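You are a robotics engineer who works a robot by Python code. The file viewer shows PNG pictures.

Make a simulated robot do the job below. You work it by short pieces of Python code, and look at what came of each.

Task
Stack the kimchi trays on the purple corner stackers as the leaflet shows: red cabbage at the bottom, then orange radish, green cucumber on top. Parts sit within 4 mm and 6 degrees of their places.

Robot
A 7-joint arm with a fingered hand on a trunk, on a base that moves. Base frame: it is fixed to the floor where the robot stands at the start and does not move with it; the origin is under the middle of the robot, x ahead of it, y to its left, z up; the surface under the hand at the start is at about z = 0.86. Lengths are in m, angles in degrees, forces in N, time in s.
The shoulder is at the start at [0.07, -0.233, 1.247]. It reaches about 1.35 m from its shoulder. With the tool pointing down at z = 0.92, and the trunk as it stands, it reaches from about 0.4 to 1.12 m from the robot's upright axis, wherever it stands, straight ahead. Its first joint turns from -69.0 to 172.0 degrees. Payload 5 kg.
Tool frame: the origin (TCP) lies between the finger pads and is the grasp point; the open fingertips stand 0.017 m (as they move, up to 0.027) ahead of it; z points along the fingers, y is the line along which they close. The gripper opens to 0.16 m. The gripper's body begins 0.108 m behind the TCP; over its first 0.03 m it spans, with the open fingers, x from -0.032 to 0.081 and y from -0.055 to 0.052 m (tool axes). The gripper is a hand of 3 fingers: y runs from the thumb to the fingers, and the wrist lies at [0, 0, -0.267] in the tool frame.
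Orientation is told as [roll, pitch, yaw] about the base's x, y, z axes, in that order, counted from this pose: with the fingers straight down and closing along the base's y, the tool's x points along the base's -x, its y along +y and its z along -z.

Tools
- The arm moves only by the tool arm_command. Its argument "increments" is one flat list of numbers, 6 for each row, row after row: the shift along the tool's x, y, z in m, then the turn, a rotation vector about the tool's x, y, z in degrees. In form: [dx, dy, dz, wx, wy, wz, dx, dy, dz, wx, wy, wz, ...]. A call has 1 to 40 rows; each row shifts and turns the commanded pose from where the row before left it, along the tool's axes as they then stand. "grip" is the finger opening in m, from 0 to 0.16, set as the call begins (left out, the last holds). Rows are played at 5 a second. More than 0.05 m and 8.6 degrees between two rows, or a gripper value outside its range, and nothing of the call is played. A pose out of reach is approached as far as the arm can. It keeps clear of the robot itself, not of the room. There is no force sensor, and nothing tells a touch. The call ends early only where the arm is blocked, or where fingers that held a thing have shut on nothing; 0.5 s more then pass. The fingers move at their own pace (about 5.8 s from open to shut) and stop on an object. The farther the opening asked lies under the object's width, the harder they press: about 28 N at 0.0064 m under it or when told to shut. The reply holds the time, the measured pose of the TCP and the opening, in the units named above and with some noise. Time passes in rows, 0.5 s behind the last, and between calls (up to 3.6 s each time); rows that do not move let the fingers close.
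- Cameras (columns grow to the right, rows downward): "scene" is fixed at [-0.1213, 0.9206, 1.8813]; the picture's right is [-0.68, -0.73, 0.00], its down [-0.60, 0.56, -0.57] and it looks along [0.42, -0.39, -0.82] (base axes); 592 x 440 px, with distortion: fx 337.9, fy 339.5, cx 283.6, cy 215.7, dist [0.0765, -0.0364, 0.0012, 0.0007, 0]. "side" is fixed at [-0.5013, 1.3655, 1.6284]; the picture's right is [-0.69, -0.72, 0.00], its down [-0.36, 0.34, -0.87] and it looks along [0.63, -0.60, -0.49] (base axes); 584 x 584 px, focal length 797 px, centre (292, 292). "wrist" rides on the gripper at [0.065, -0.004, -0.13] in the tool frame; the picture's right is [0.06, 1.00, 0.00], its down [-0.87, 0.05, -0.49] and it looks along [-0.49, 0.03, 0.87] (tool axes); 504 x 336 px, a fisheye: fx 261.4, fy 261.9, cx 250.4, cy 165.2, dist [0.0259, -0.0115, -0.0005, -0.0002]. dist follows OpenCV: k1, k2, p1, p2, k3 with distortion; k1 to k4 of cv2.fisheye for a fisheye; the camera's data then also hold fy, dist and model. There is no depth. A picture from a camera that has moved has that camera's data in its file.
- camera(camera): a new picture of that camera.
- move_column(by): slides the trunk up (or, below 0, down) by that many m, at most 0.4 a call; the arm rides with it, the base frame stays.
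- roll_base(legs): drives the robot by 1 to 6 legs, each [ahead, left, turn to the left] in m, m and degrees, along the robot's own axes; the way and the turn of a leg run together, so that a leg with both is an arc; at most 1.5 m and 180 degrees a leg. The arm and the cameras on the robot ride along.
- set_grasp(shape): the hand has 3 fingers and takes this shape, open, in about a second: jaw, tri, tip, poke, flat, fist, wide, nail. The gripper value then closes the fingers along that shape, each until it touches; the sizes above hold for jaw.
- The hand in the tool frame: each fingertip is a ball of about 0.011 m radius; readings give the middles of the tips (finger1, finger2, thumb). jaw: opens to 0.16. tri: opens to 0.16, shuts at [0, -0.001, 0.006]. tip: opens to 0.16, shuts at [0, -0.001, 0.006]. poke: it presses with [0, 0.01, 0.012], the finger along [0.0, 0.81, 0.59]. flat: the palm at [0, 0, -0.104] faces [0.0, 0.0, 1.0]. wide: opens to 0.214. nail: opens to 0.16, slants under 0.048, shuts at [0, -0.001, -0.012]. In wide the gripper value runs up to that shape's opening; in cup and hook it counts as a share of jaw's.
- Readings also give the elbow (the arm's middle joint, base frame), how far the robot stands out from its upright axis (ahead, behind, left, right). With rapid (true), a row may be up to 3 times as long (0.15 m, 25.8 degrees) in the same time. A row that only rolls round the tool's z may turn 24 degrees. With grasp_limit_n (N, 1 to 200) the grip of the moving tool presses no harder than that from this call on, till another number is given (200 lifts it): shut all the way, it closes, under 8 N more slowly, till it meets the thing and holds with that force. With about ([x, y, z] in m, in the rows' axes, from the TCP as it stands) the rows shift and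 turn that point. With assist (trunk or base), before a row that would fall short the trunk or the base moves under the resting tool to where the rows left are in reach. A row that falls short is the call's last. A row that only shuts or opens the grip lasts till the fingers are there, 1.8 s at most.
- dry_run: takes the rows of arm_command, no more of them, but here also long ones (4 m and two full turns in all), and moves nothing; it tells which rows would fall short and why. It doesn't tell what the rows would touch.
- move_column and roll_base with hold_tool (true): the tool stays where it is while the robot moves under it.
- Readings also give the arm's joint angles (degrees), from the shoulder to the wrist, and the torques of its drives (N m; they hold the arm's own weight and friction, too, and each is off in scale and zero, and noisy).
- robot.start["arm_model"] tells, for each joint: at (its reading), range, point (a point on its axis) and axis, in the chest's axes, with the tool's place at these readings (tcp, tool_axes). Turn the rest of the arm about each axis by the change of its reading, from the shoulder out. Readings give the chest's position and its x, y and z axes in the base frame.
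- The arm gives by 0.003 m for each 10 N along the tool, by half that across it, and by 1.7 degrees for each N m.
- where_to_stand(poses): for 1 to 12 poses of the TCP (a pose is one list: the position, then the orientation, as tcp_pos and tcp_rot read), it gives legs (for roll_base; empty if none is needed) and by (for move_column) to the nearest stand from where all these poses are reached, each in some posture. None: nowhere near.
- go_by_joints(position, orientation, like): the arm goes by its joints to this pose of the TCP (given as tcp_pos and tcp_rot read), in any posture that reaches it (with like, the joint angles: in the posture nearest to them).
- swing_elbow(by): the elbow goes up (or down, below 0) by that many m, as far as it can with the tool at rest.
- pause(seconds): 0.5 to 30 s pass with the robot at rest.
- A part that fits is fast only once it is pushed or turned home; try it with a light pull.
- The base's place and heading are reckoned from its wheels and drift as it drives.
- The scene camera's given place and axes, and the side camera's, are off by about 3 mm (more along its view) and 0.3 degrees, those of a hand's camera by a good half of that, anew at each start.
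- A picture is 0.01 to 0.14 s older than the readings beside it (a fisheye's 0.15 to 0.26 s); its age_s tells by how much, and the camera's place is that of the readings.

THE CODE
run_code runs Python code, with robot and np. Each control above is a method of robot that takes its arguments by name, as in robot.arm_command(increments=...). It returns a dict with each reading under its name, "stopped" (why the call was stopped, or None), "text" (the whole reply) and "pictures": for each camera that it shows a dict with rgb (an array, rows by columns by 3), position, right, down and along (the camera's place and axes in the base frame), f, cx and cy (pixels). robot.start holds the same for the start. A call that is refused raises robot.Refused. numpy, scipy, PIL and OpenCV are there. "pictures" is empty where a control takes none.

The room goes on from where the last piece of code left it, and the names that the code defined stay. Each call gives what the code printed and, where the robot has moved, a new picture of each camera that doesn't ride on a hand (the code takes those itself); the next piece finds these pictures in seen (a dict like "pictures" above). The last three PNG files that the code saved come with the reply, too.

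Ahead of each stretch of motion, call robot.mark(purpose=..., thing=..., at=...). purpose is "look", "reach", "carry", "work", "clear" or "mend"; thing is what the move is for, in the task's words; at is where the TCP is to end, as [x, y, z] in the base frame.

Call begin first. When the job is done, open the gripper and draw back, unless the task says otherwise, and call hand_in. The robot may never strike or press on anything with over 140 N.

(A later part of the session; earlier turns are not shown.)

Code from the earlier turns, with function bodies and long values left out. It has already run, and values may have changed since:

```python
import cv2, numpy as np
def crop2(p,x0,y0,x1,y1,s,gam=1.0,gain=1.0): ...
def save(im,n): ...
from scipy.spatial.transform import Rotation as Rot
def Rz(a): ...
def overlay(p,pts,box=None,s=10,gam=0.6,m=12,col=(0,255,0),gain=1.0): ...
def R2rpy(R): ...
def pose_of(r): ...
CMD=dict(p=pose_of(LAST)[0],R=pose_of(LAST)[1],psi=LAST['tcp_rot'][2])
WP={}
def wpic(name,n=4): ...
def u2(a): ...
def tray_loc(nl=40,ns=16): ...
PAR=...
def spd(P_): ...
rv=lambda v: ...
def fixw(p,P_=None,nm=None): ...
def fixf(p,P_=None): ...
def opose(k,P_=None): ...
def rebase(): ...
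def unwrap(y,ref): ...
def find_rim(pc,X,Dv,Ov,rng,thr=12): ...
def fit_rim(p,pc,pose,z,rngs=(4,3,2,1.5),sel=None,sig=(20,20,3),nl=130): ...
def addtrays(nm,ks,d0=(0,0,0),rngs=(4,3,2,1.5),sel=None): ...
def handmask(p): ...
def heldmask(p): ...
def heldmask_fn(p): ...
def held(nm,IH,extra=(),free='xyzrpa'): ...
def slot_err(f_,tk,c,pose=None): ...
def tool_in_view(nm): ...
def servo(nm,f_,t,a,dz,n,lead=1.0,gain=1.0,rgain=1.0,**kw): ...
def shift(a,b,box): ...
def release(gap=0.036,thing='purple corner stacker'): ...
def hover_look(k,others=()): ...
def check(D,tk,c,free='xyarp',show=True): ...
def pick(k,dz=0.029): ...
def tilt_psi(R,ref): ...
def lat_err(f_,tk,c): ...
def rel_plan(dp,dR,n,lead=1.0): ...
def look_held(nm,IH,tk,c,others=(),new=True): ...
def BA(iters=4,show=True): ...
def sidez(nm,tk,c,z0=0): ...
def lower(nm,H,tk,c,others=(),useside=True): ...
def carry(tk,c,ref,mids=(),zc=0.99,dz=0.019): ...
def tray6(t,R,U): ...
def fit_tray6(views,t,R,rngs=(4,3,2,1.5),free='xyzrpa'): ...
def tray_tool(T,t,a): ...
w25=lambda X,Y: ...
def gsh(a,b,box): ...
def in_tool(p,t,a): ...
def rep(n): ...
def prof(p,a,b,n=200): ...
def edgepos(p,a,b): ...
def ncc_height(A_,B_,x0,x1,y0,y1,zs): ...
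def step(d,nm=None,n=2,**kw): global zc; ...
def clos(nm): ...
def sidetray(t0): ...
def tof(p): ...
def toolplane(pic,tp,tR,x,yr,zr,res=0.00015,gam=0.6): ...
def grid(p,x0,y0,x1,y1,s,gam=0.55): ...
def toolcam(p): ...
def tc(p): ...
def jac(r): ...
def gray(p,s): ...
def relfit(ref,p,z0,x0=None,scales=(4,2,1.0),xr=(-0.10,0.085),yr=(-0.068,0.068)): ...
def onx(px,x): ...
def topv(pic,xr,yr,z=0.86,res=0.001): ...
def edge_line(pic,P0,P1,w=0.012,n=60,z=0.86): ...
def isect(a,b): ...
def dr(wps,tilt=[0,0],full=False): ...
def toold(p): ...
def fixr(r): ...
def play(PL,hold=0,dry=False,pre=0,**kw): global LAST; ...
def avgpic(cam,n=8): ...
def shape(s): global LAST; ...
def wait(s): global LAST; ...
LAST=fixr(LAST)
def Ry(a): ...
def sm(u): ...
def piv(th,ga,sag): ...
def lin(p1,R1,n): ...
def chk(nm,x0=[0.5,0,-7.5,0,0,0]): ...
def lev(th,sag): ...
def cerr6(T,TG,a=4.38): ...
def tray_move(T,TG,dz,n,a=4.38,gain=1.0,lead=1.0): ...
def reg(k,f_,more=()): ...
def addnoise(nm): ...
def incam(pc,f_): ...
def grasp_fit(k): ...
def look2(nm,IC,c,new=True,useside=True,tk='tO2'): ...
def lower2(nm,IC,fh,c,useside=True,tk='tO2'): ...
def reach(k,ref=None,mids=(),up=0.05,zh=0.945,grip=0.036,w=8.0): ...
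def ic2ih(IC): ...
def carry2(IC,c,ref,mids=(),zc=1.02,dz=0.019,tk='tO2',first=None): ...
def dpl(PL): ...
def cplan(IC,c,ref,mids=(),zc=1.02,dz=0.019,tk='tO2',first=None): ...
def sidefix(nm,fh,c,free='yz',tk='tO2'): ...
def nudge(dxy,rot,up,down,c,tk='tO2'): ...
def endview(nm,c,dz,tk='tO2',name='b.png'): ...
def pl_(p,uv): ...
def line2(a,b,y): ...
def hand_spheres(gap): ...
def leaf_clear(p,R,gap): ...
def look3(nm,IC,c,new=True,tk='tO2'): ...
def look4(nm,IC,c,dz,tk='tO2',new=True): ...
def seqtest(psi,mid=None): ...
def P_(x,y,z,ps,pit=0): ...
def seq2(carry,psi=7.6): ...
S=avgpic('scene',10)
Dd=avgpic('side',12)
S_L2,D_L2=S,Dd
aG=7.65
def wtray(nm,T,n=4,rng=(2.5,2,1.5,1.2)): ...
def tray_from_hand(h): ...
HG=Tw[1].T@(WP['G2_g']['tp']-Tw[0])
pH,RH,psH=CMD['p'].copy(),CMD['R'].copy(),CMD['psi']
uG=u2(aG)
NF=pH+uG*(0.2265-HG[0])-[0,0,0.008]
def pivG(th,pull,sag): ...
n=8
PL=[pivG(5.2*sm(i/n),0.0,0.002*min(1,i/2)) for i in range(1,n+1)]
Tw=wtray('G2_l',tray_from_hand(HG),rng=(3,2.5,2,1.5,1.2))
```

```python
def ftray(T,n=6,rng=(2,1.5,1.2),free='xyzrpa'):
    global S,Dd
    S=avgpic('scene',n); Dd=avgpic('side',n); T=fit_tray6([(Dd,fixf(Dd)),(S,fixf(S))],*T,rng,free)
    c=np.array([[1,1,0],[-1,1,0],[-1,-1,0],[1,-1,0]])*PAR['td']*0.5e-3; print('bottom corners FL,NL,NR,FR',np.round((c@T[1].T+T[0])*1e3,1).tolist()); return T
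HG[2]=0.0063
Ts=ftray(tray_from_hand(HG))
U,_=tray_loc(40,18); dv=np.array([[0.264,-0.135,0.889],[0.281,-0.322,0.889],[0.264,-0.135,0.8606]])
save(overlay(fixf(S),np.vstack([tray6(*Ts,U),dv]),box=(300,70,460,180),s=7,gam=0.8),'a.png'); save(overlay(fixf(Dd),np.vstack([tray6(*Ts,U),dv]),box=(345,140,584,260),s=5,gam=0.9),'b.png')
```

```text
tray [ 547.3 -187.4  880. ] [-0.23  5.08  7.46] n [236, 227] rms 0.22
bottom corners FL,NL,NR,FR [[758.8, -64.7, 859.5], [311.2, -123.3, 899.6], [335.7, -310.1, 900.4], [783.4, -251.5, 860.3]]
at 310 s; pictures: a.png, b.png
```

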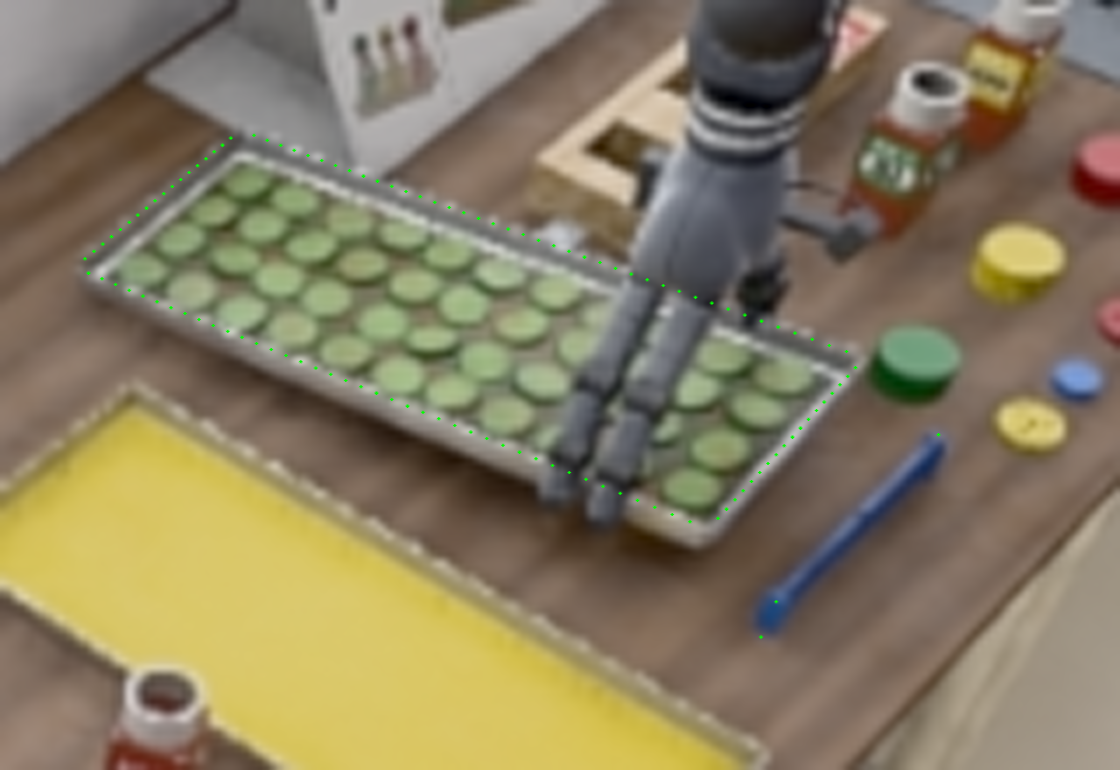

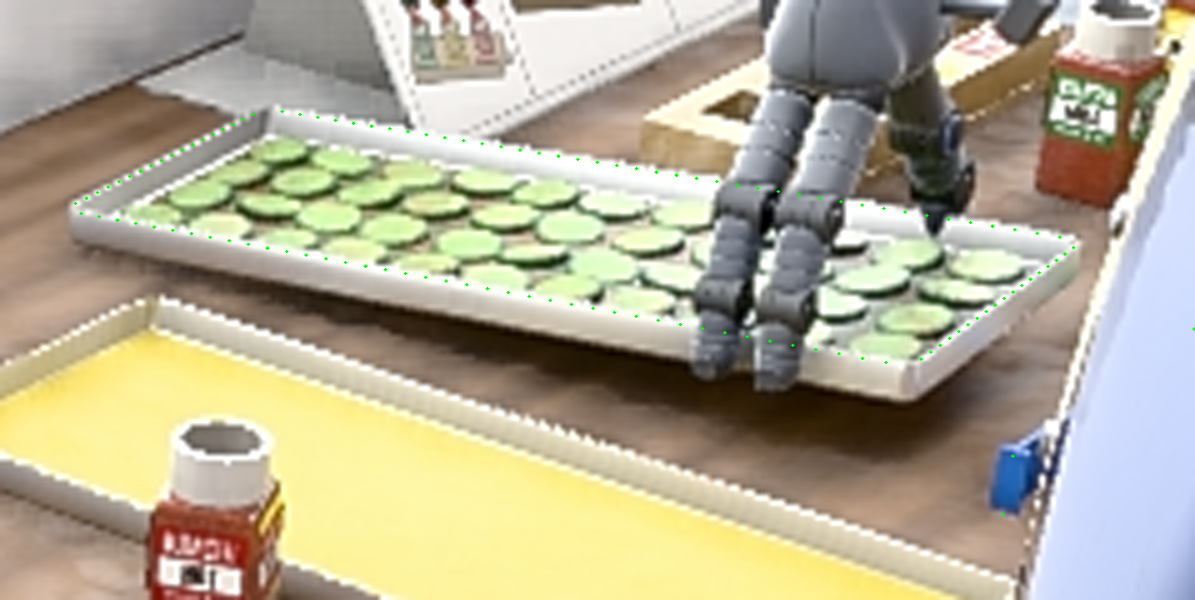

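```python
rebase(); pH2,RH2,psH2=CMD['p'].copy(),CMD['R'].copy(),CMD['psi']; n=10; PL=[]
for i in range(1,n+1):
    s=sm(i/n); dz=0.002*sm(max(0,(i-5)/5)); PL.append((pH2-uG*0.078*s+[0,0.002*s,-dz],Rz(aG)@Ry(-np.degrees(dz/0.381))@Rz(-aG)@RH2,psH2))
play(PL)
p=wpic('G2_p',4); print(relfit(WP['G2_g'],p,-0.003,xr=(-0.1,0.055)))
Ts=ftray(tray_from_hand(HG))
save(overlay(fixf(S),np.vstack([tray6(*Ts,U),dv]),box=(300,70,460,180),s=7,gam=0.8),'a.png'); save(overlay(fixf(Dd),np.vstack([tray6(*Ts,U),dv]),box=(345,140,584,260),s=5,gam=0.9),'b.png'); save(crop2(p,0,0,504,336,2,0.8),'c.png')
```

```text
t 312.8 stop None pos [0.3164, -0.215, 0.8998] rot [0.6, 5.2, 7.86] gap 0.1933 
  err mm [-2.3  0.2  1.8] q [84.3, 105.8, -112.3, 97.8, -67.3, -1.5, 4.8] 
  tq [3.34, 1.94, 15.32, 2.86, -0.25, -0.23, -0.34] tips [[0.0152, 0.1043, -0.003], [-0.0147, 0.1042, -0.0033], [-0.0002, -0.107, -0.0036]] chest [-0.2594, 0.4765, 1.4666]
(array([-0.0688, -0.7201,  0.2243,  0.1852, -0.0627,  0.0056]), np.float32(0.017393827))
tray [ 468.6 -195.7  879.7] [-0.18  4.93  7.52] n [190, 232] rms 0.18
bottom corners FL,NL,NR,FR [[680.1, -72.7, 859.9], [232.4, -131.9, 898.9], [257.1, -318.6, 899.4], [704.8, -259.5, 860.5]]
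at 313 s; pictures: scene, side, a.png, b.png, c.png
```

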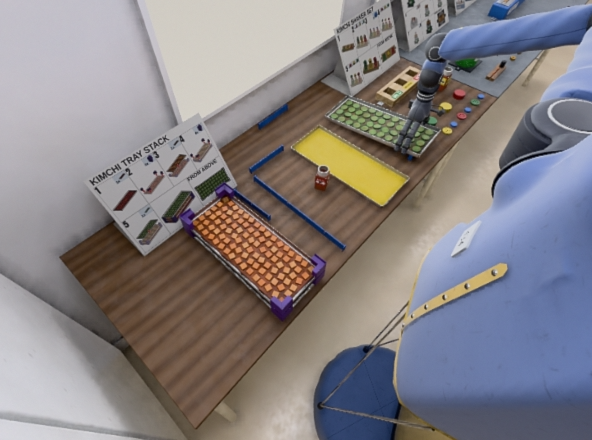

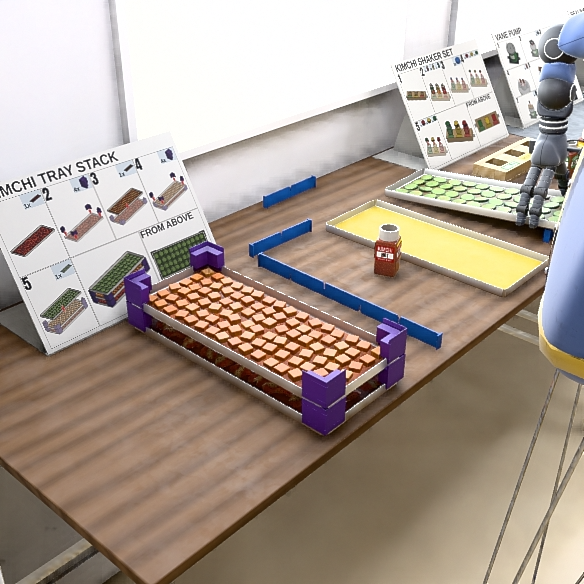

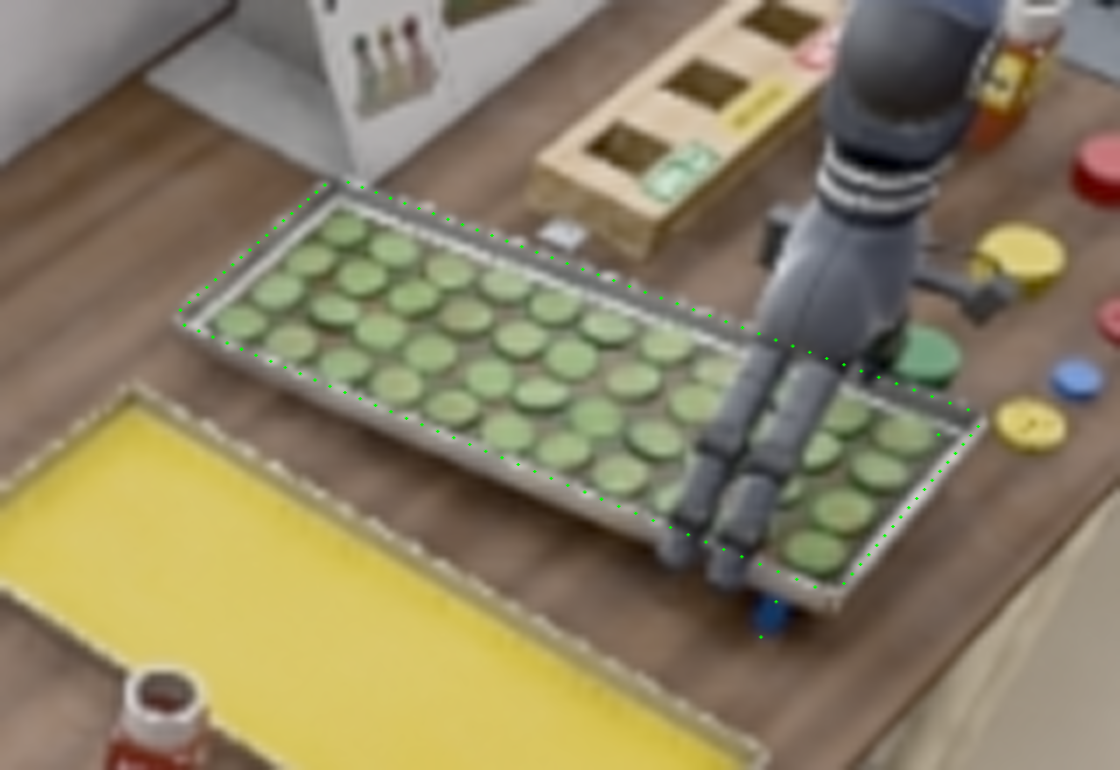

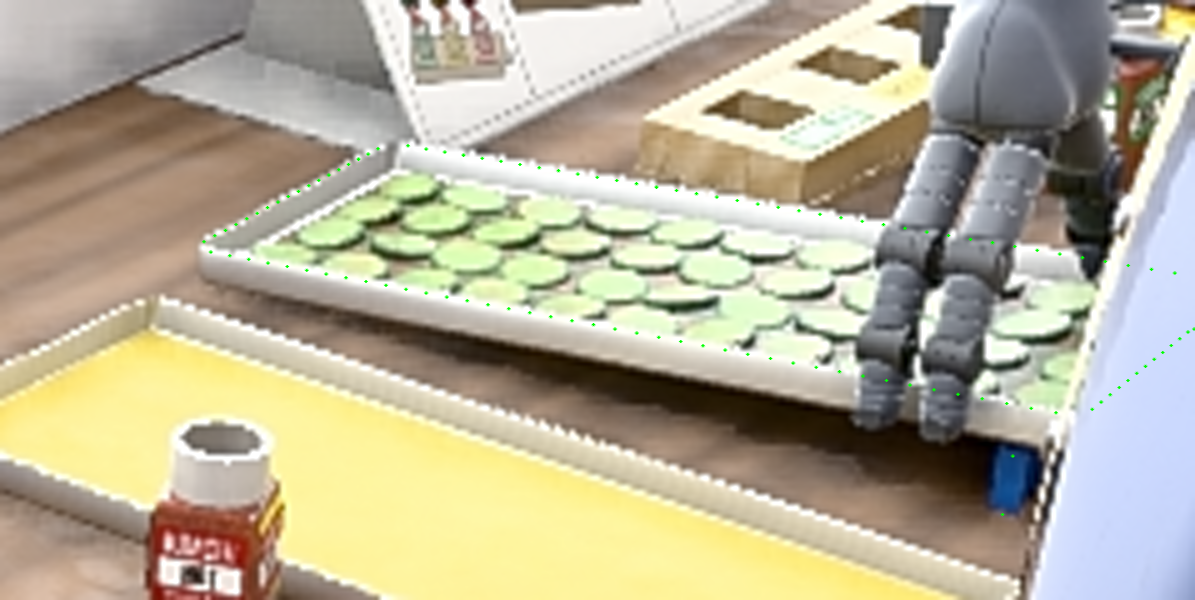

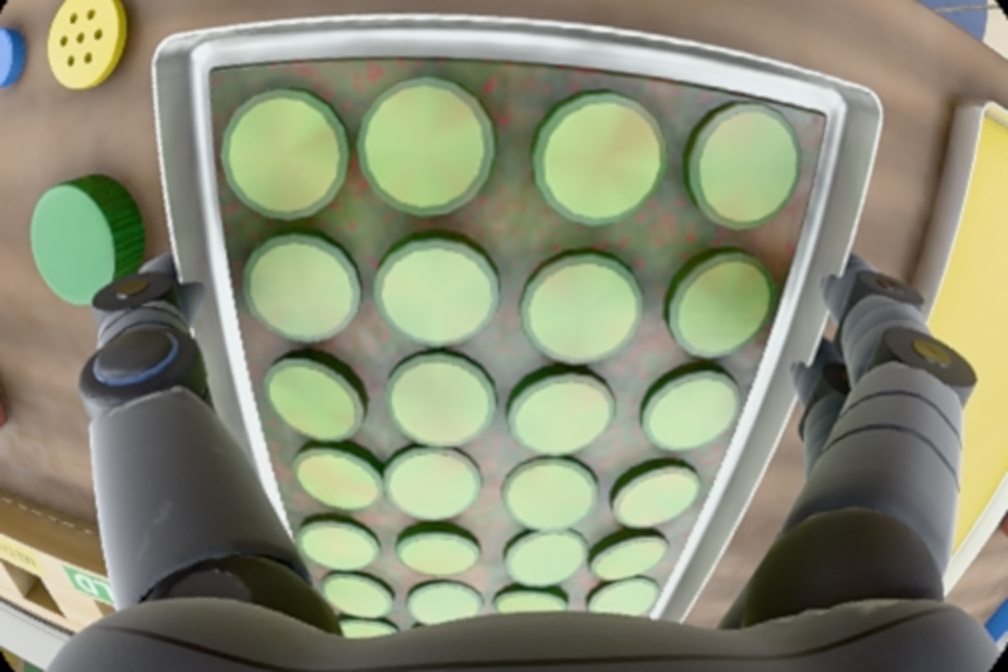

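```python
rebase(); play(lin(CMD['p']+[-0.0005,0,-0.0088],Rz(aG)@rv([-0.15,-1.15,0])@Rz(-aG)@CMD['R'],5))
p=wpic('G2_r',4); print(relfit(WP['G2_g'],p,-0.003,xr=(-0.1,0.055)))
Ts=ftray(tray_from_hand(HG))
save(overlay(fixf(Dd),np.vstack([tray6(*Ts,U),dv]),box=(345,140,584,260),s=5,gam=0.9),'b.png')
```

```text
t 313.8 stop None pos [0.317, -0.2166, 0.8948] rot [0.6, 4.0, 7.86] gap 0.1936 
  err mm [ 1.1 -1.6  3.8] q [84.1, 106.2, -113.1, 97.9, -65.2, -1.6, 4.5] 
  tq [0.68, 0.54, 14.03, 2.51, 0.28, -0.4, -0.3] tips [[0.0152, 0.1043, -0.003], [-0.0147, 0.1042, -0.0033], [-0.0002, -0.1054, -0.0054]] chest [-0.2597, 0.478, 1.4673]
(array([ 0.0353, -0.7202, -0.0158,  0.1754,  0.0103, -0.0228]), np.float32(0.016762832))
tray [ 468.6 -195.9  876.5] [-0.22  4.12  7.55] n [189, 231] rms 0.19
bottom corners FL,NL,NR,FR [[680.3, -72.8, 859.8], [232.1, -132.2, 892.4], [256.9, -319.0, 893.1], [705.1, -259.6, 860.5]]
at 314 s; pictures: scene, side, b.png
```

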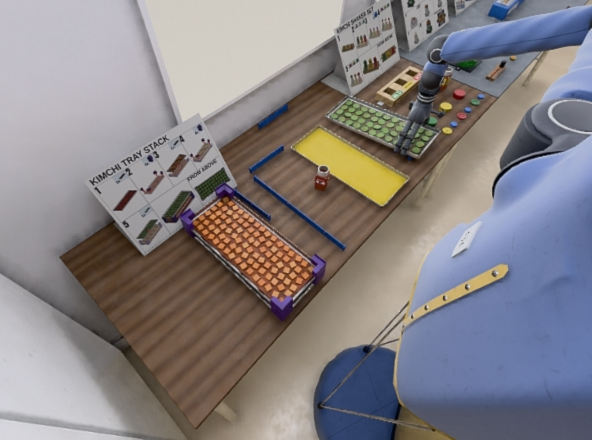

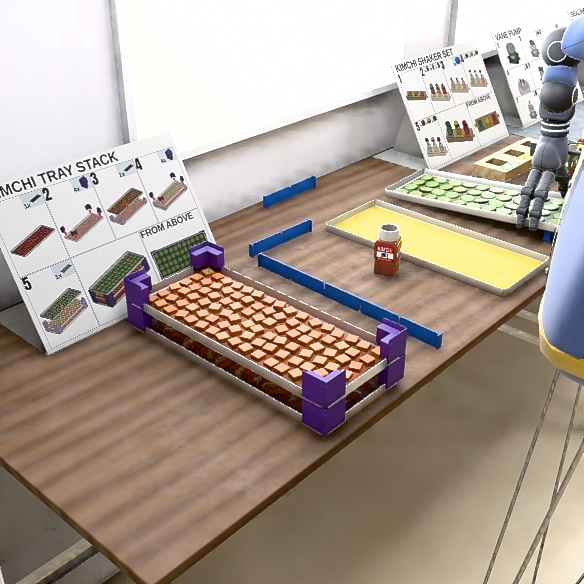

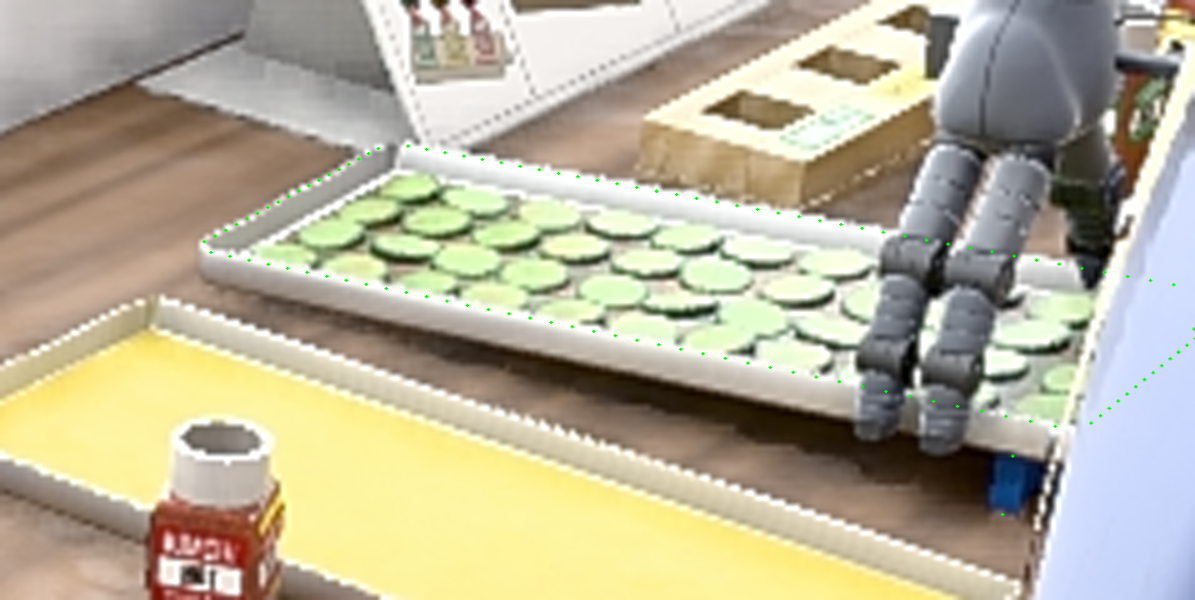

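```python
rebase(); T0=tray_from_hand([-0.1544,-0.0003,0.0059]); RT=Rz(7.7)@rv([0.35,4.05,0])
tgt=CMD['p']+RT@[0.1544,0.0003,-0.0034]
robot.mark(purpose='reach',thing='green cucumber tray',at=tgt.tolist())
play([],hold=1,grip=0.214)
p=wpic('G2_o',4); v,_=relfit(WP['G2_g'],p,-0.003,xr=(-0.1,0.055)); print(v)
Ts2=ftray(Ts); assert np.linalg.norm(Ts2[0]-Ts[0])<0.002 and abs(v[1])<3.5
rebase(); play(lin(tgt,RT@np.diag([-1,1,-1]),8))
Tw=wtray('G2_c',tray_from_hand([0,0,0.0025]),6)
Ts=ftray(Ts2)
```

```text
t 315.0 stop None pos [0.3172, -0.215, 0.8914] rot [0.5, 4.0, 7.76] gap 0.214 
  err mm [ 0.2  1.6 -3.4] q [84.0, 106.0, -113.3, 97.8, -64.8, -1.7, 4.6] 
  tq [0.63, 1.37, 13.68, 2.75, 0.41, -0.45, -0.33] tips [[0.015, 0.1184, -0.0109], [-0.015, 0.1188, -0.0114], [-0.0003, -0.1187, -0.0159]] chest [-0.2595, 0.4781, 1.4671]
[ 0.719  -0.4694 -2.6633  0.0533  0.1793 -0.0473]
tray [ 468.9 -196.3  876.2] [-0.09  4.02  7.66] n [189, 232] rms 0.17
bottom corners FL,NL,NR,FR [[680.4, -72.8, 860.1], [232.2, -133.1, 891.9], [257.4, -319.8, 892.2], [705.5, -259.5, 860.4]]
t 317.0 stop None pos [0.4693, -0.1961, 0.8803] rot [0.5, 3.9, 7.66] gap 0.214 
  err mm [-0.  -0.5 -0.2] q [81.4, 90.7, -110.6, 81.9, -64.8, 4.5, 5.6] 
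  tq [17.79, 3.96, 13.41, 1.84, 0.39, -0.57, -0.32] tips [[0.015, 0.1184, -0.0109], [-0.015, 0.1188, -0.0114], [-0.0003, -0.1187, -0.0159]] chest [-0.2588, 0.4777, 1.4671]
tray [ 469.2 -197.2  877. ] [-0.68  3.94  7.56] n [72] rms 0.11
hand in tray [-0.   1.   3.3] [ 1.17 -0.04  0.1 ]
tray [ 468.8 -196.3  876.3] [-0.12  4.05  7.62] n [186, 234] rms 0.19
bottom corners FL,NL,NR,FR [[680.4, -72.9, 860.1], [232.3, -132.9, 892.1], [257.3, -319.6, 892.5], [705.4, -259.6, 860.5]]
at 317 s; pictures: scene, side, a.png
```

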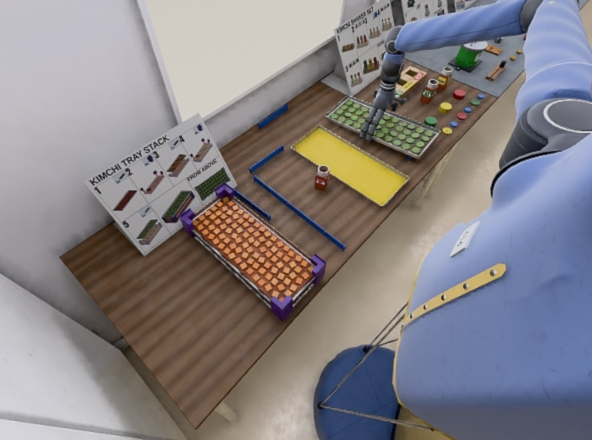

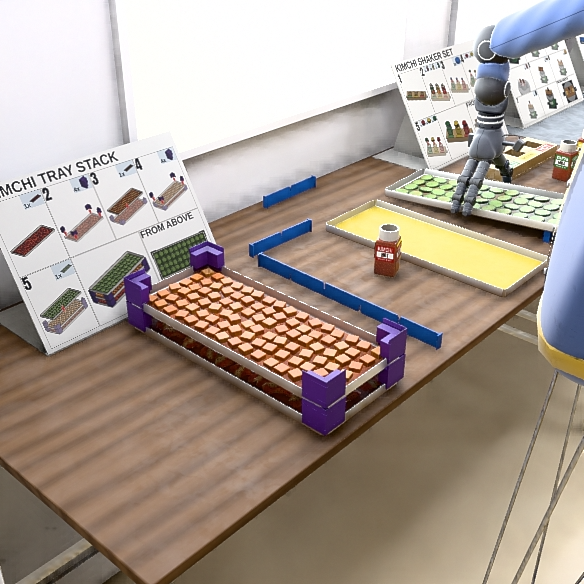

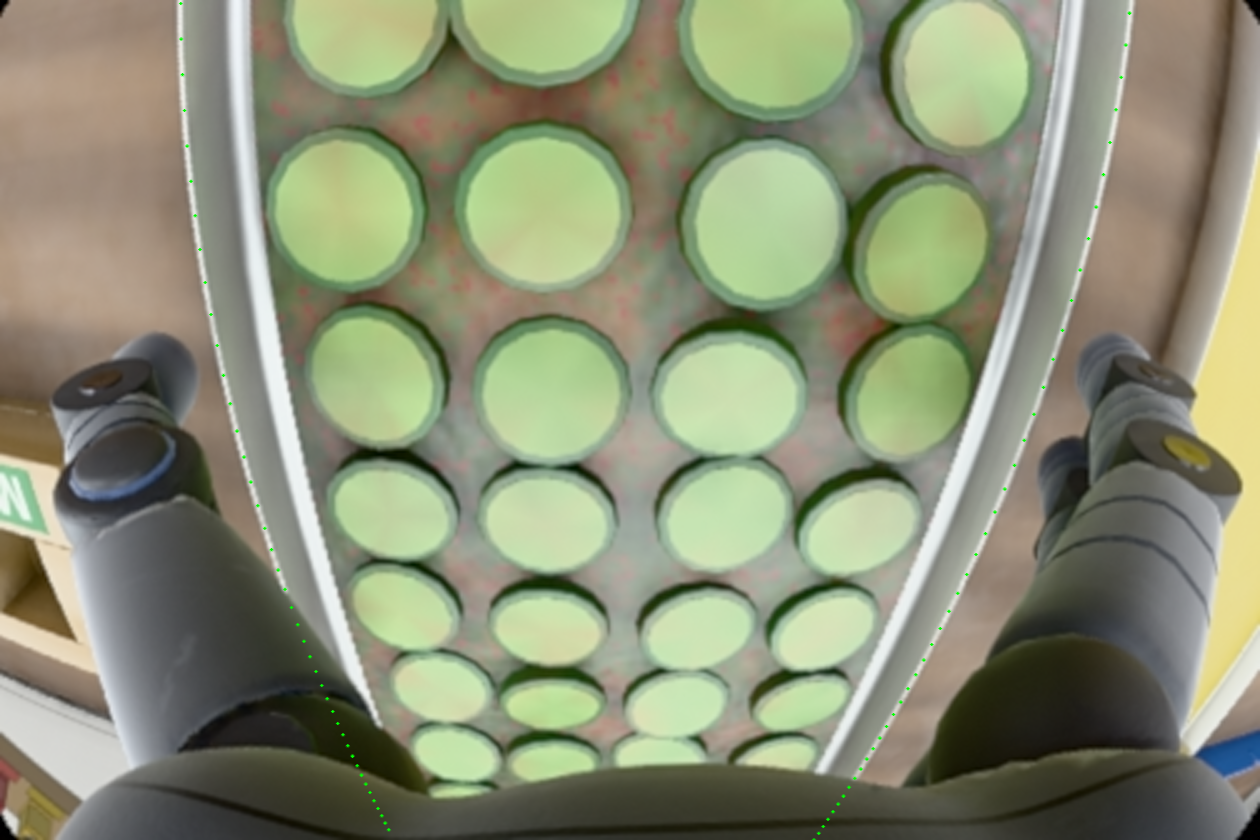

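```python
play(rel_plan(np.array([0.0003,0,-0.0014]),np.eye(3),2),hold=1,grip=0.17,grasp_limit_n=200)
Tw=wtray('G2_g2',tray_from_hand([0,0,0.0025]),6); Ts=ftray(Ts)
assert 0.188<LAST['finger_gap']<0.197
robot.mark(purpose='carry',thing='green cucumber tray',at=[0.3665,0.6145,0.9595])
rebase(); play(lin(CMD['p']+[0,0,0.014],Rz(aG)@Ry(-1.0)@Rz(-aG)@CMD['R'],5))
p=wpic('G2_l2',4); print(relfit(WP['G2_g2'],p,-0.007))
Ts=ftray(tray_from_hand([0,0,0.003]))
save(overlay(fixf(Dd),np.vstack([tray6(*Ts,U),dv]),box=(345,140,584,260),s=5,gam=0.9),'b.png')
```

```text
t 318.1 stop None pos [0.4695, -0.1959, 0.8805] rot [0.4, 3.9, 7.66] gap 0.1957 
  err mm [-0.1  0.2  1.6] q [81.3, 90.6, -110.6, 81.9, -64.7, 4.4, 5.6] 
  tq [15.59, 3.38, 12.26, 1.51, 0.2, -0.45, -0.31] tips [[0.0146, 0.1065, -0.0045], [-0.015, 0.1064, -0.004], [-0.0004, -0.1052, -0.0044]] chest [-0.2591, 0.4779, 1.4672]
tray [ 469.2 -195.6  877. ] [0.67 3.9  7.59] n [50] rms 0.06
hand in tray [ 0.  -0.3  3.5] [-0.28 -0.    0.07]
tray [ 468.5 -195.7  876.8] [-0.16  4.16  7.55] n [192, 227] rms 0.21
bottom corners FL,NL,NR,FR [[680.2, -72.6, 860.1], [232.1, -132.0, 893.0], [256.8, -318.8, 893.5], [705.0, -259.4, 860.6]]
t 319.6 stop None pos [0.4695, -0.198, 0.8922] rot [0.2, 3.1, 7.76] gap 0.1941 
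  err mm [ 0.  -2.1 -2.3] q [81.8, 92.0, -109.2, 83.4, -65.7, 3.3, 5.6] 
  tq [22.49, 4.8, 17.33, 1.66, 0.1, -0.43, -0.29] tips [[0.0144, 0.1051, -0.004], [-0.0157, 0.1047, -0.0043], [0.0, -0.1062, -0.0047]] chest [-0.2568, 0.4782, 1.4669]
(array([-0.095 , -0.4972,  0.7472,  0.3065, -0.6161,  0.006 ]), np.float32(0.018518783))
tray [ 469.3 -197.2  888. ] [-0.36  2.78  7.56] n [186, 221] rms 0.2
bottom corners FL,NL,NR,FR [[681.3, -74.1, 876.5], [232.5, -133.6, 898.4], [257.3, -320.4, 899.6], [706.1, -260.8, 877.6]]
at 320 s; pictures: scene, side, a.png, b.png
```

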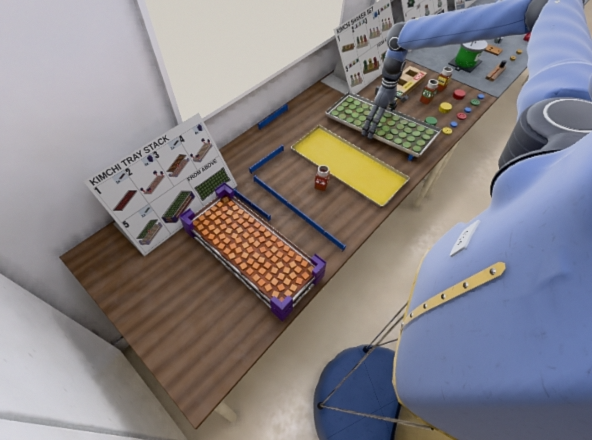

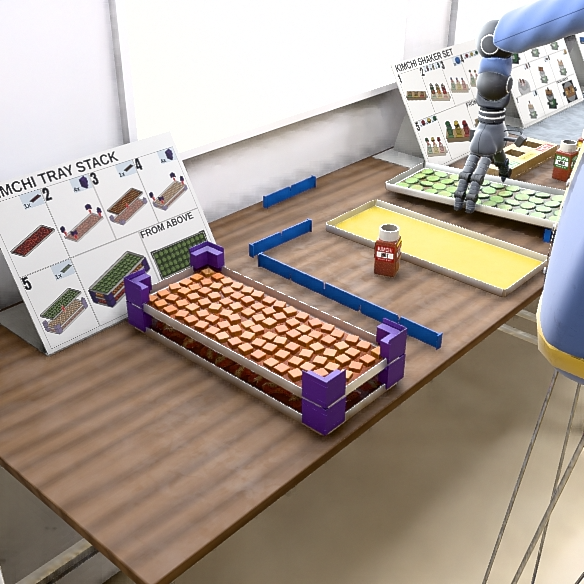

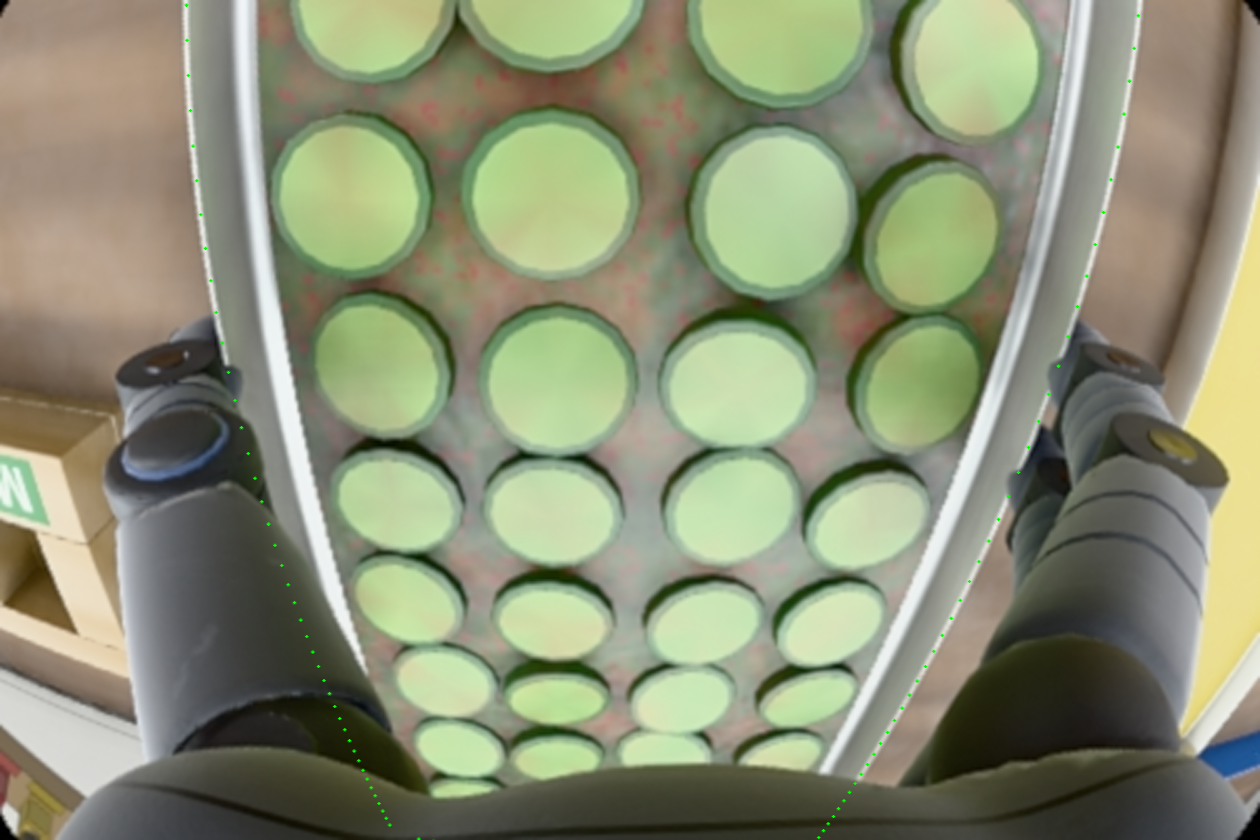

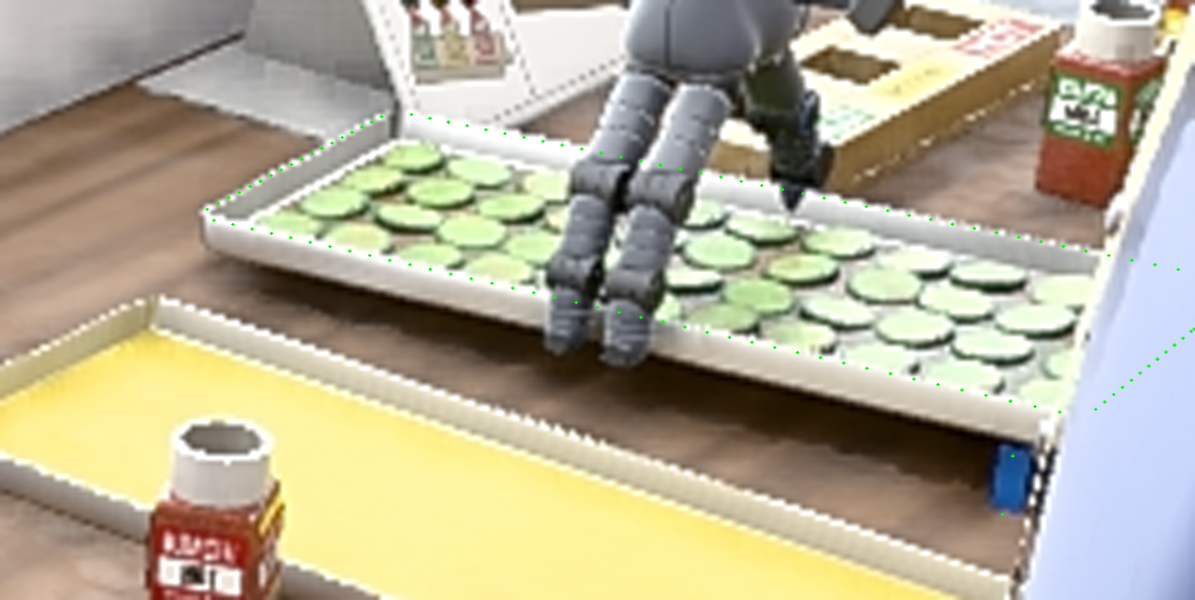

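```python
print('orange',relfit(WP['K2'],WP['K4'],-0.007)[0],relfit(WP['K4'],WP['K6'],-0.007)[0])
p=wpic('G2_l3',4); print(relfit(WP['G2_l2'],p,-0.007))
wait(1.0)
p=wpic('G2_l4',4); print(relfit(WP['G2_l3'],p,-0.007))
Ts=ftray(Ts)
Ts1=sidetray(Ts)
# pocket centre from the level-2 stackers
tO,aO=opose('tO2'); print(tO,aO,spd(PAR))
T_or=fit_tray6([(D_L2,fixf(D_L2))],tO,Rz(aO),(2,1.5,1.2)); T_or2=fit_tray6([(D_L2,fixf(D_L2)),(S_L2,fixf(S_L2))],tO,Rz(aO),(2,1.5,1.2))
```

```text
orange [ 0.0446 -0.3067  0.9585  0.1674  0.7391  0.013 ] [ 0.1034  0.3046  0.0022  0.1258 -0.5049 -0.0016]
(array([ 0.0002, -0.0003, -0.0002, -0.0004,  0.0001,  0.0003]), np.float32(0.0015925852))
t 320.6 [0.4689, -0.1973, 0.8922] 0.1935 [23.02, 4.45, 17.26]
(array([ 0.014 , -0.0043, -0.014 , -0.0067,  0.0445,  0.0003]), np.float32(0.007071378))
tray [ 468.8 -197.1  888. ] [-0.45  2.69  7.56] n [179, 220] rms 0.19
bottom corners FL,NL,NR,FR [[680.8, -73.9, 876.6], [232.0, -133.5, 897.9], [256.8, -320.2, 899.3], [705.7, -260.7, 878.1]]
    tray [ 468.2 -197.9  887.7] [-0.29  2.5   8.08] hand-tray [0.7 0.6 4.5]
[0.3666 0.6144 0.909 ] 4.393644219666001 {'L': np.float64(0.04579805955057085), 'T': np.float64(0.017928675967290877), 'H': np.float64(0.04500942630183702), 'hl': np.float64(0.0366282087760237), 'hs': np.float64(0.008713634796205119), 'lip': np.float64(0.002799463876176695), 'so': 0.003, 's1': 0.008, 's2': 0.011}
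tray [364.1 617.  911.3] [0.1  0.11 4.2 ] n [207] rms 0.13
tray [367.  614.5 908.9] [-0.04 -0.06  4.4 ] n [207, 184] rms 0.18
at 321 s; pictures: scene, side
```

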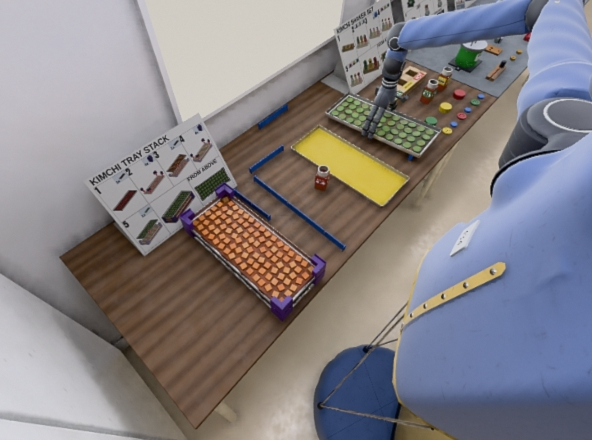

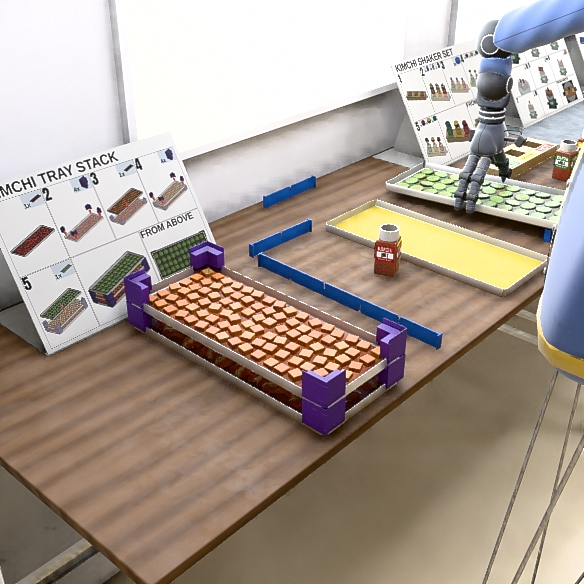

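```python
Xb=np.array([[0.413,0.226,0.96],[0.413,0.226,0.8606]])
save(np.hstack([overlay(fixf(Dd),Xb,box=(360,215,420,285),s=8,gam=0.9),overlay(fixf(S),Xb,box=(305,160,340,195),s=16,gam=0.9)]),'a.png')
TG=np.array([0.3668,0.6145,0.9573])
rebase(); p0,R0,ps=CMD['p'].copy(),CMD['R'].copy(),CMD['psi']; dp=TG-Ts[0]
wl=Rot.from_matrix(Rz(7.56)@Ts[1].T).as_rotvec(degrees=True); print(wl)
n=32; PLc=[]
cl=lambda u:sm(min(1,max(0,u)))
for i in range(1,n+1):
    s=cl((i-3)/(n-3)); z=(0.995-Ts[0][2])*cl(i/14)-0.014*cl((i-25)/7)
    R=Rz((4.39-7.56)*s)@rv(wl*cl(i/9))@R0
    PLc.append((p0+[dp[0]*s,dp[1]*s,z],R,unwrap(R2rpy(R)[2],ps)))
print(dpl(PLc)); print(np.round([q[0] for q in PLc],3)[1::2])
```

```text
[ 0.7971 -2.6067 -0.0107]
32 every row is in reach
[[ 0.469 -0.197  0.898]
 [ 0.469 -0.194  0.913]
 [ 0.466 -0.173  0.934]
 [ 0.461 -0.133  0.957]
 [ 0.454 -0.078  0.978]
 [ 0.446 -0.011  0.993]
 [ 0.436  0.064  0.999]
 [ 0.426  0.146  0.999]
 [ 0.415  0.229  0.999]
 [ 0.405  0.312  0.999]
 [ 0.395  0.391  0.999]
 [ 0.386  0.463  0.999]
 [ 0.378  0.524  0.998]
 [ 0.372  0.572  0.994]
 [ 0.368  0.603  0.988]
 [ 0.367  0.614  0.985]]
at 321 s; pictures: scene, side, a.png
```

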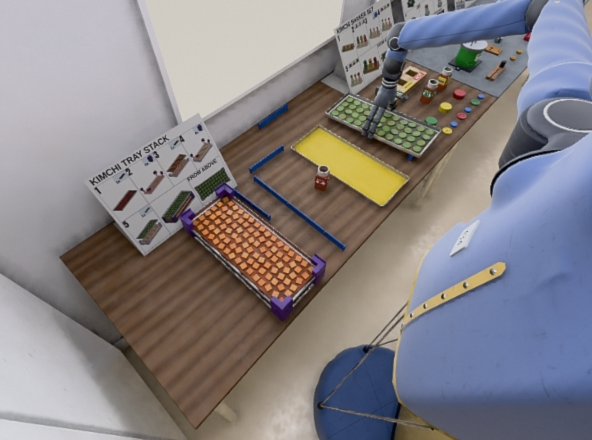

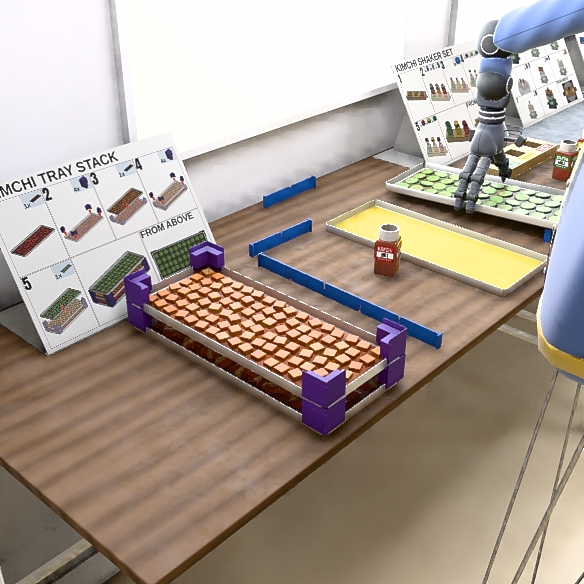

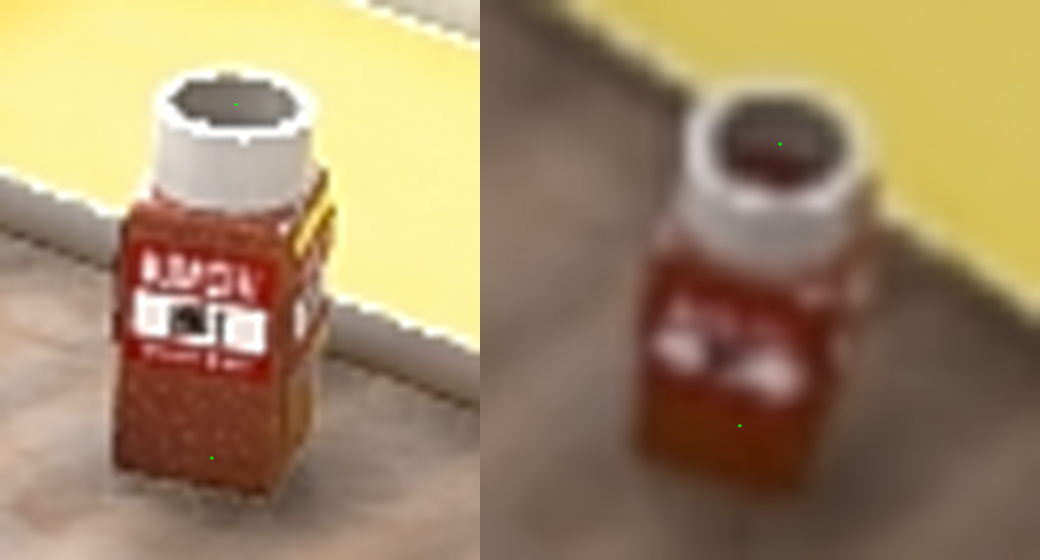

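```python
robot.mark(purpose='carry',thing='green cucumber tray',at=[0.3668,0.6145,0.9615]); play(PLc)
p=wpic('G2_s',4); print(relfit(WP['G2_l4'],p,-0.007))
Ts=ftray(tray_from_hand([0,0,0.0042]),8,(4,3,2,1.5,1.2)); e=cerr6(Ts,TG,4.39)
save(overlay(fixf(Dd),tray6(*Ts,U),box=(110,180,430,440),s=4,gam=0.9),'b.png'); save(overlay(fixf(S),tray6(*Ts,U),box=(165,160,345,330),s=6,gam=0.8),'a.png')
```

```text
t 327.3 stop None pos [0.3664, 0.6161, 0.986] rot [0.7, 0.6, 4.46] gap 0.1954 
  err mm [-0.5  1.8  0.8] q [92.9, 33.1, -109.5, 116.7, -72.3, -5.6, 99.1] 
  tq [66.91, -3.8, 17.6, 3.85, 0.68, -0.54, -0.36] tips [[0.0148, 0.1045, -0.0034], [-0.0155, 0.1056, -0.0028], [-0.0004, -0.1065, -0.0053]] chest [-0.255, 0.4857, 1.4658]
(array([-0.0487, -0.5964,  0.1307,  0.8135, -0.5196,  0.0495]), np.float32(0.10226691))
tray [363.5 615.8 982.3] [-0.32 -0.19  4.34] n [239, 208] rms 0.2
bottom corners FL,NL,NR,FR [[582.4, 726.9, 982.5], [130.4, 692.6, 981.1], [144.6, 504.8, 982.1], [596.6, 539.0, 983.6]]
    corner err FL,NL,NR,FR [[-3.2, 1.5, 25.2], [-3.2, 1.9, 23.8], [-3.3, 1.9, 24.8], [-3.4, 1.5, 26.3]]
at 327 s; pictures: scene, side, b.png, a.png
```

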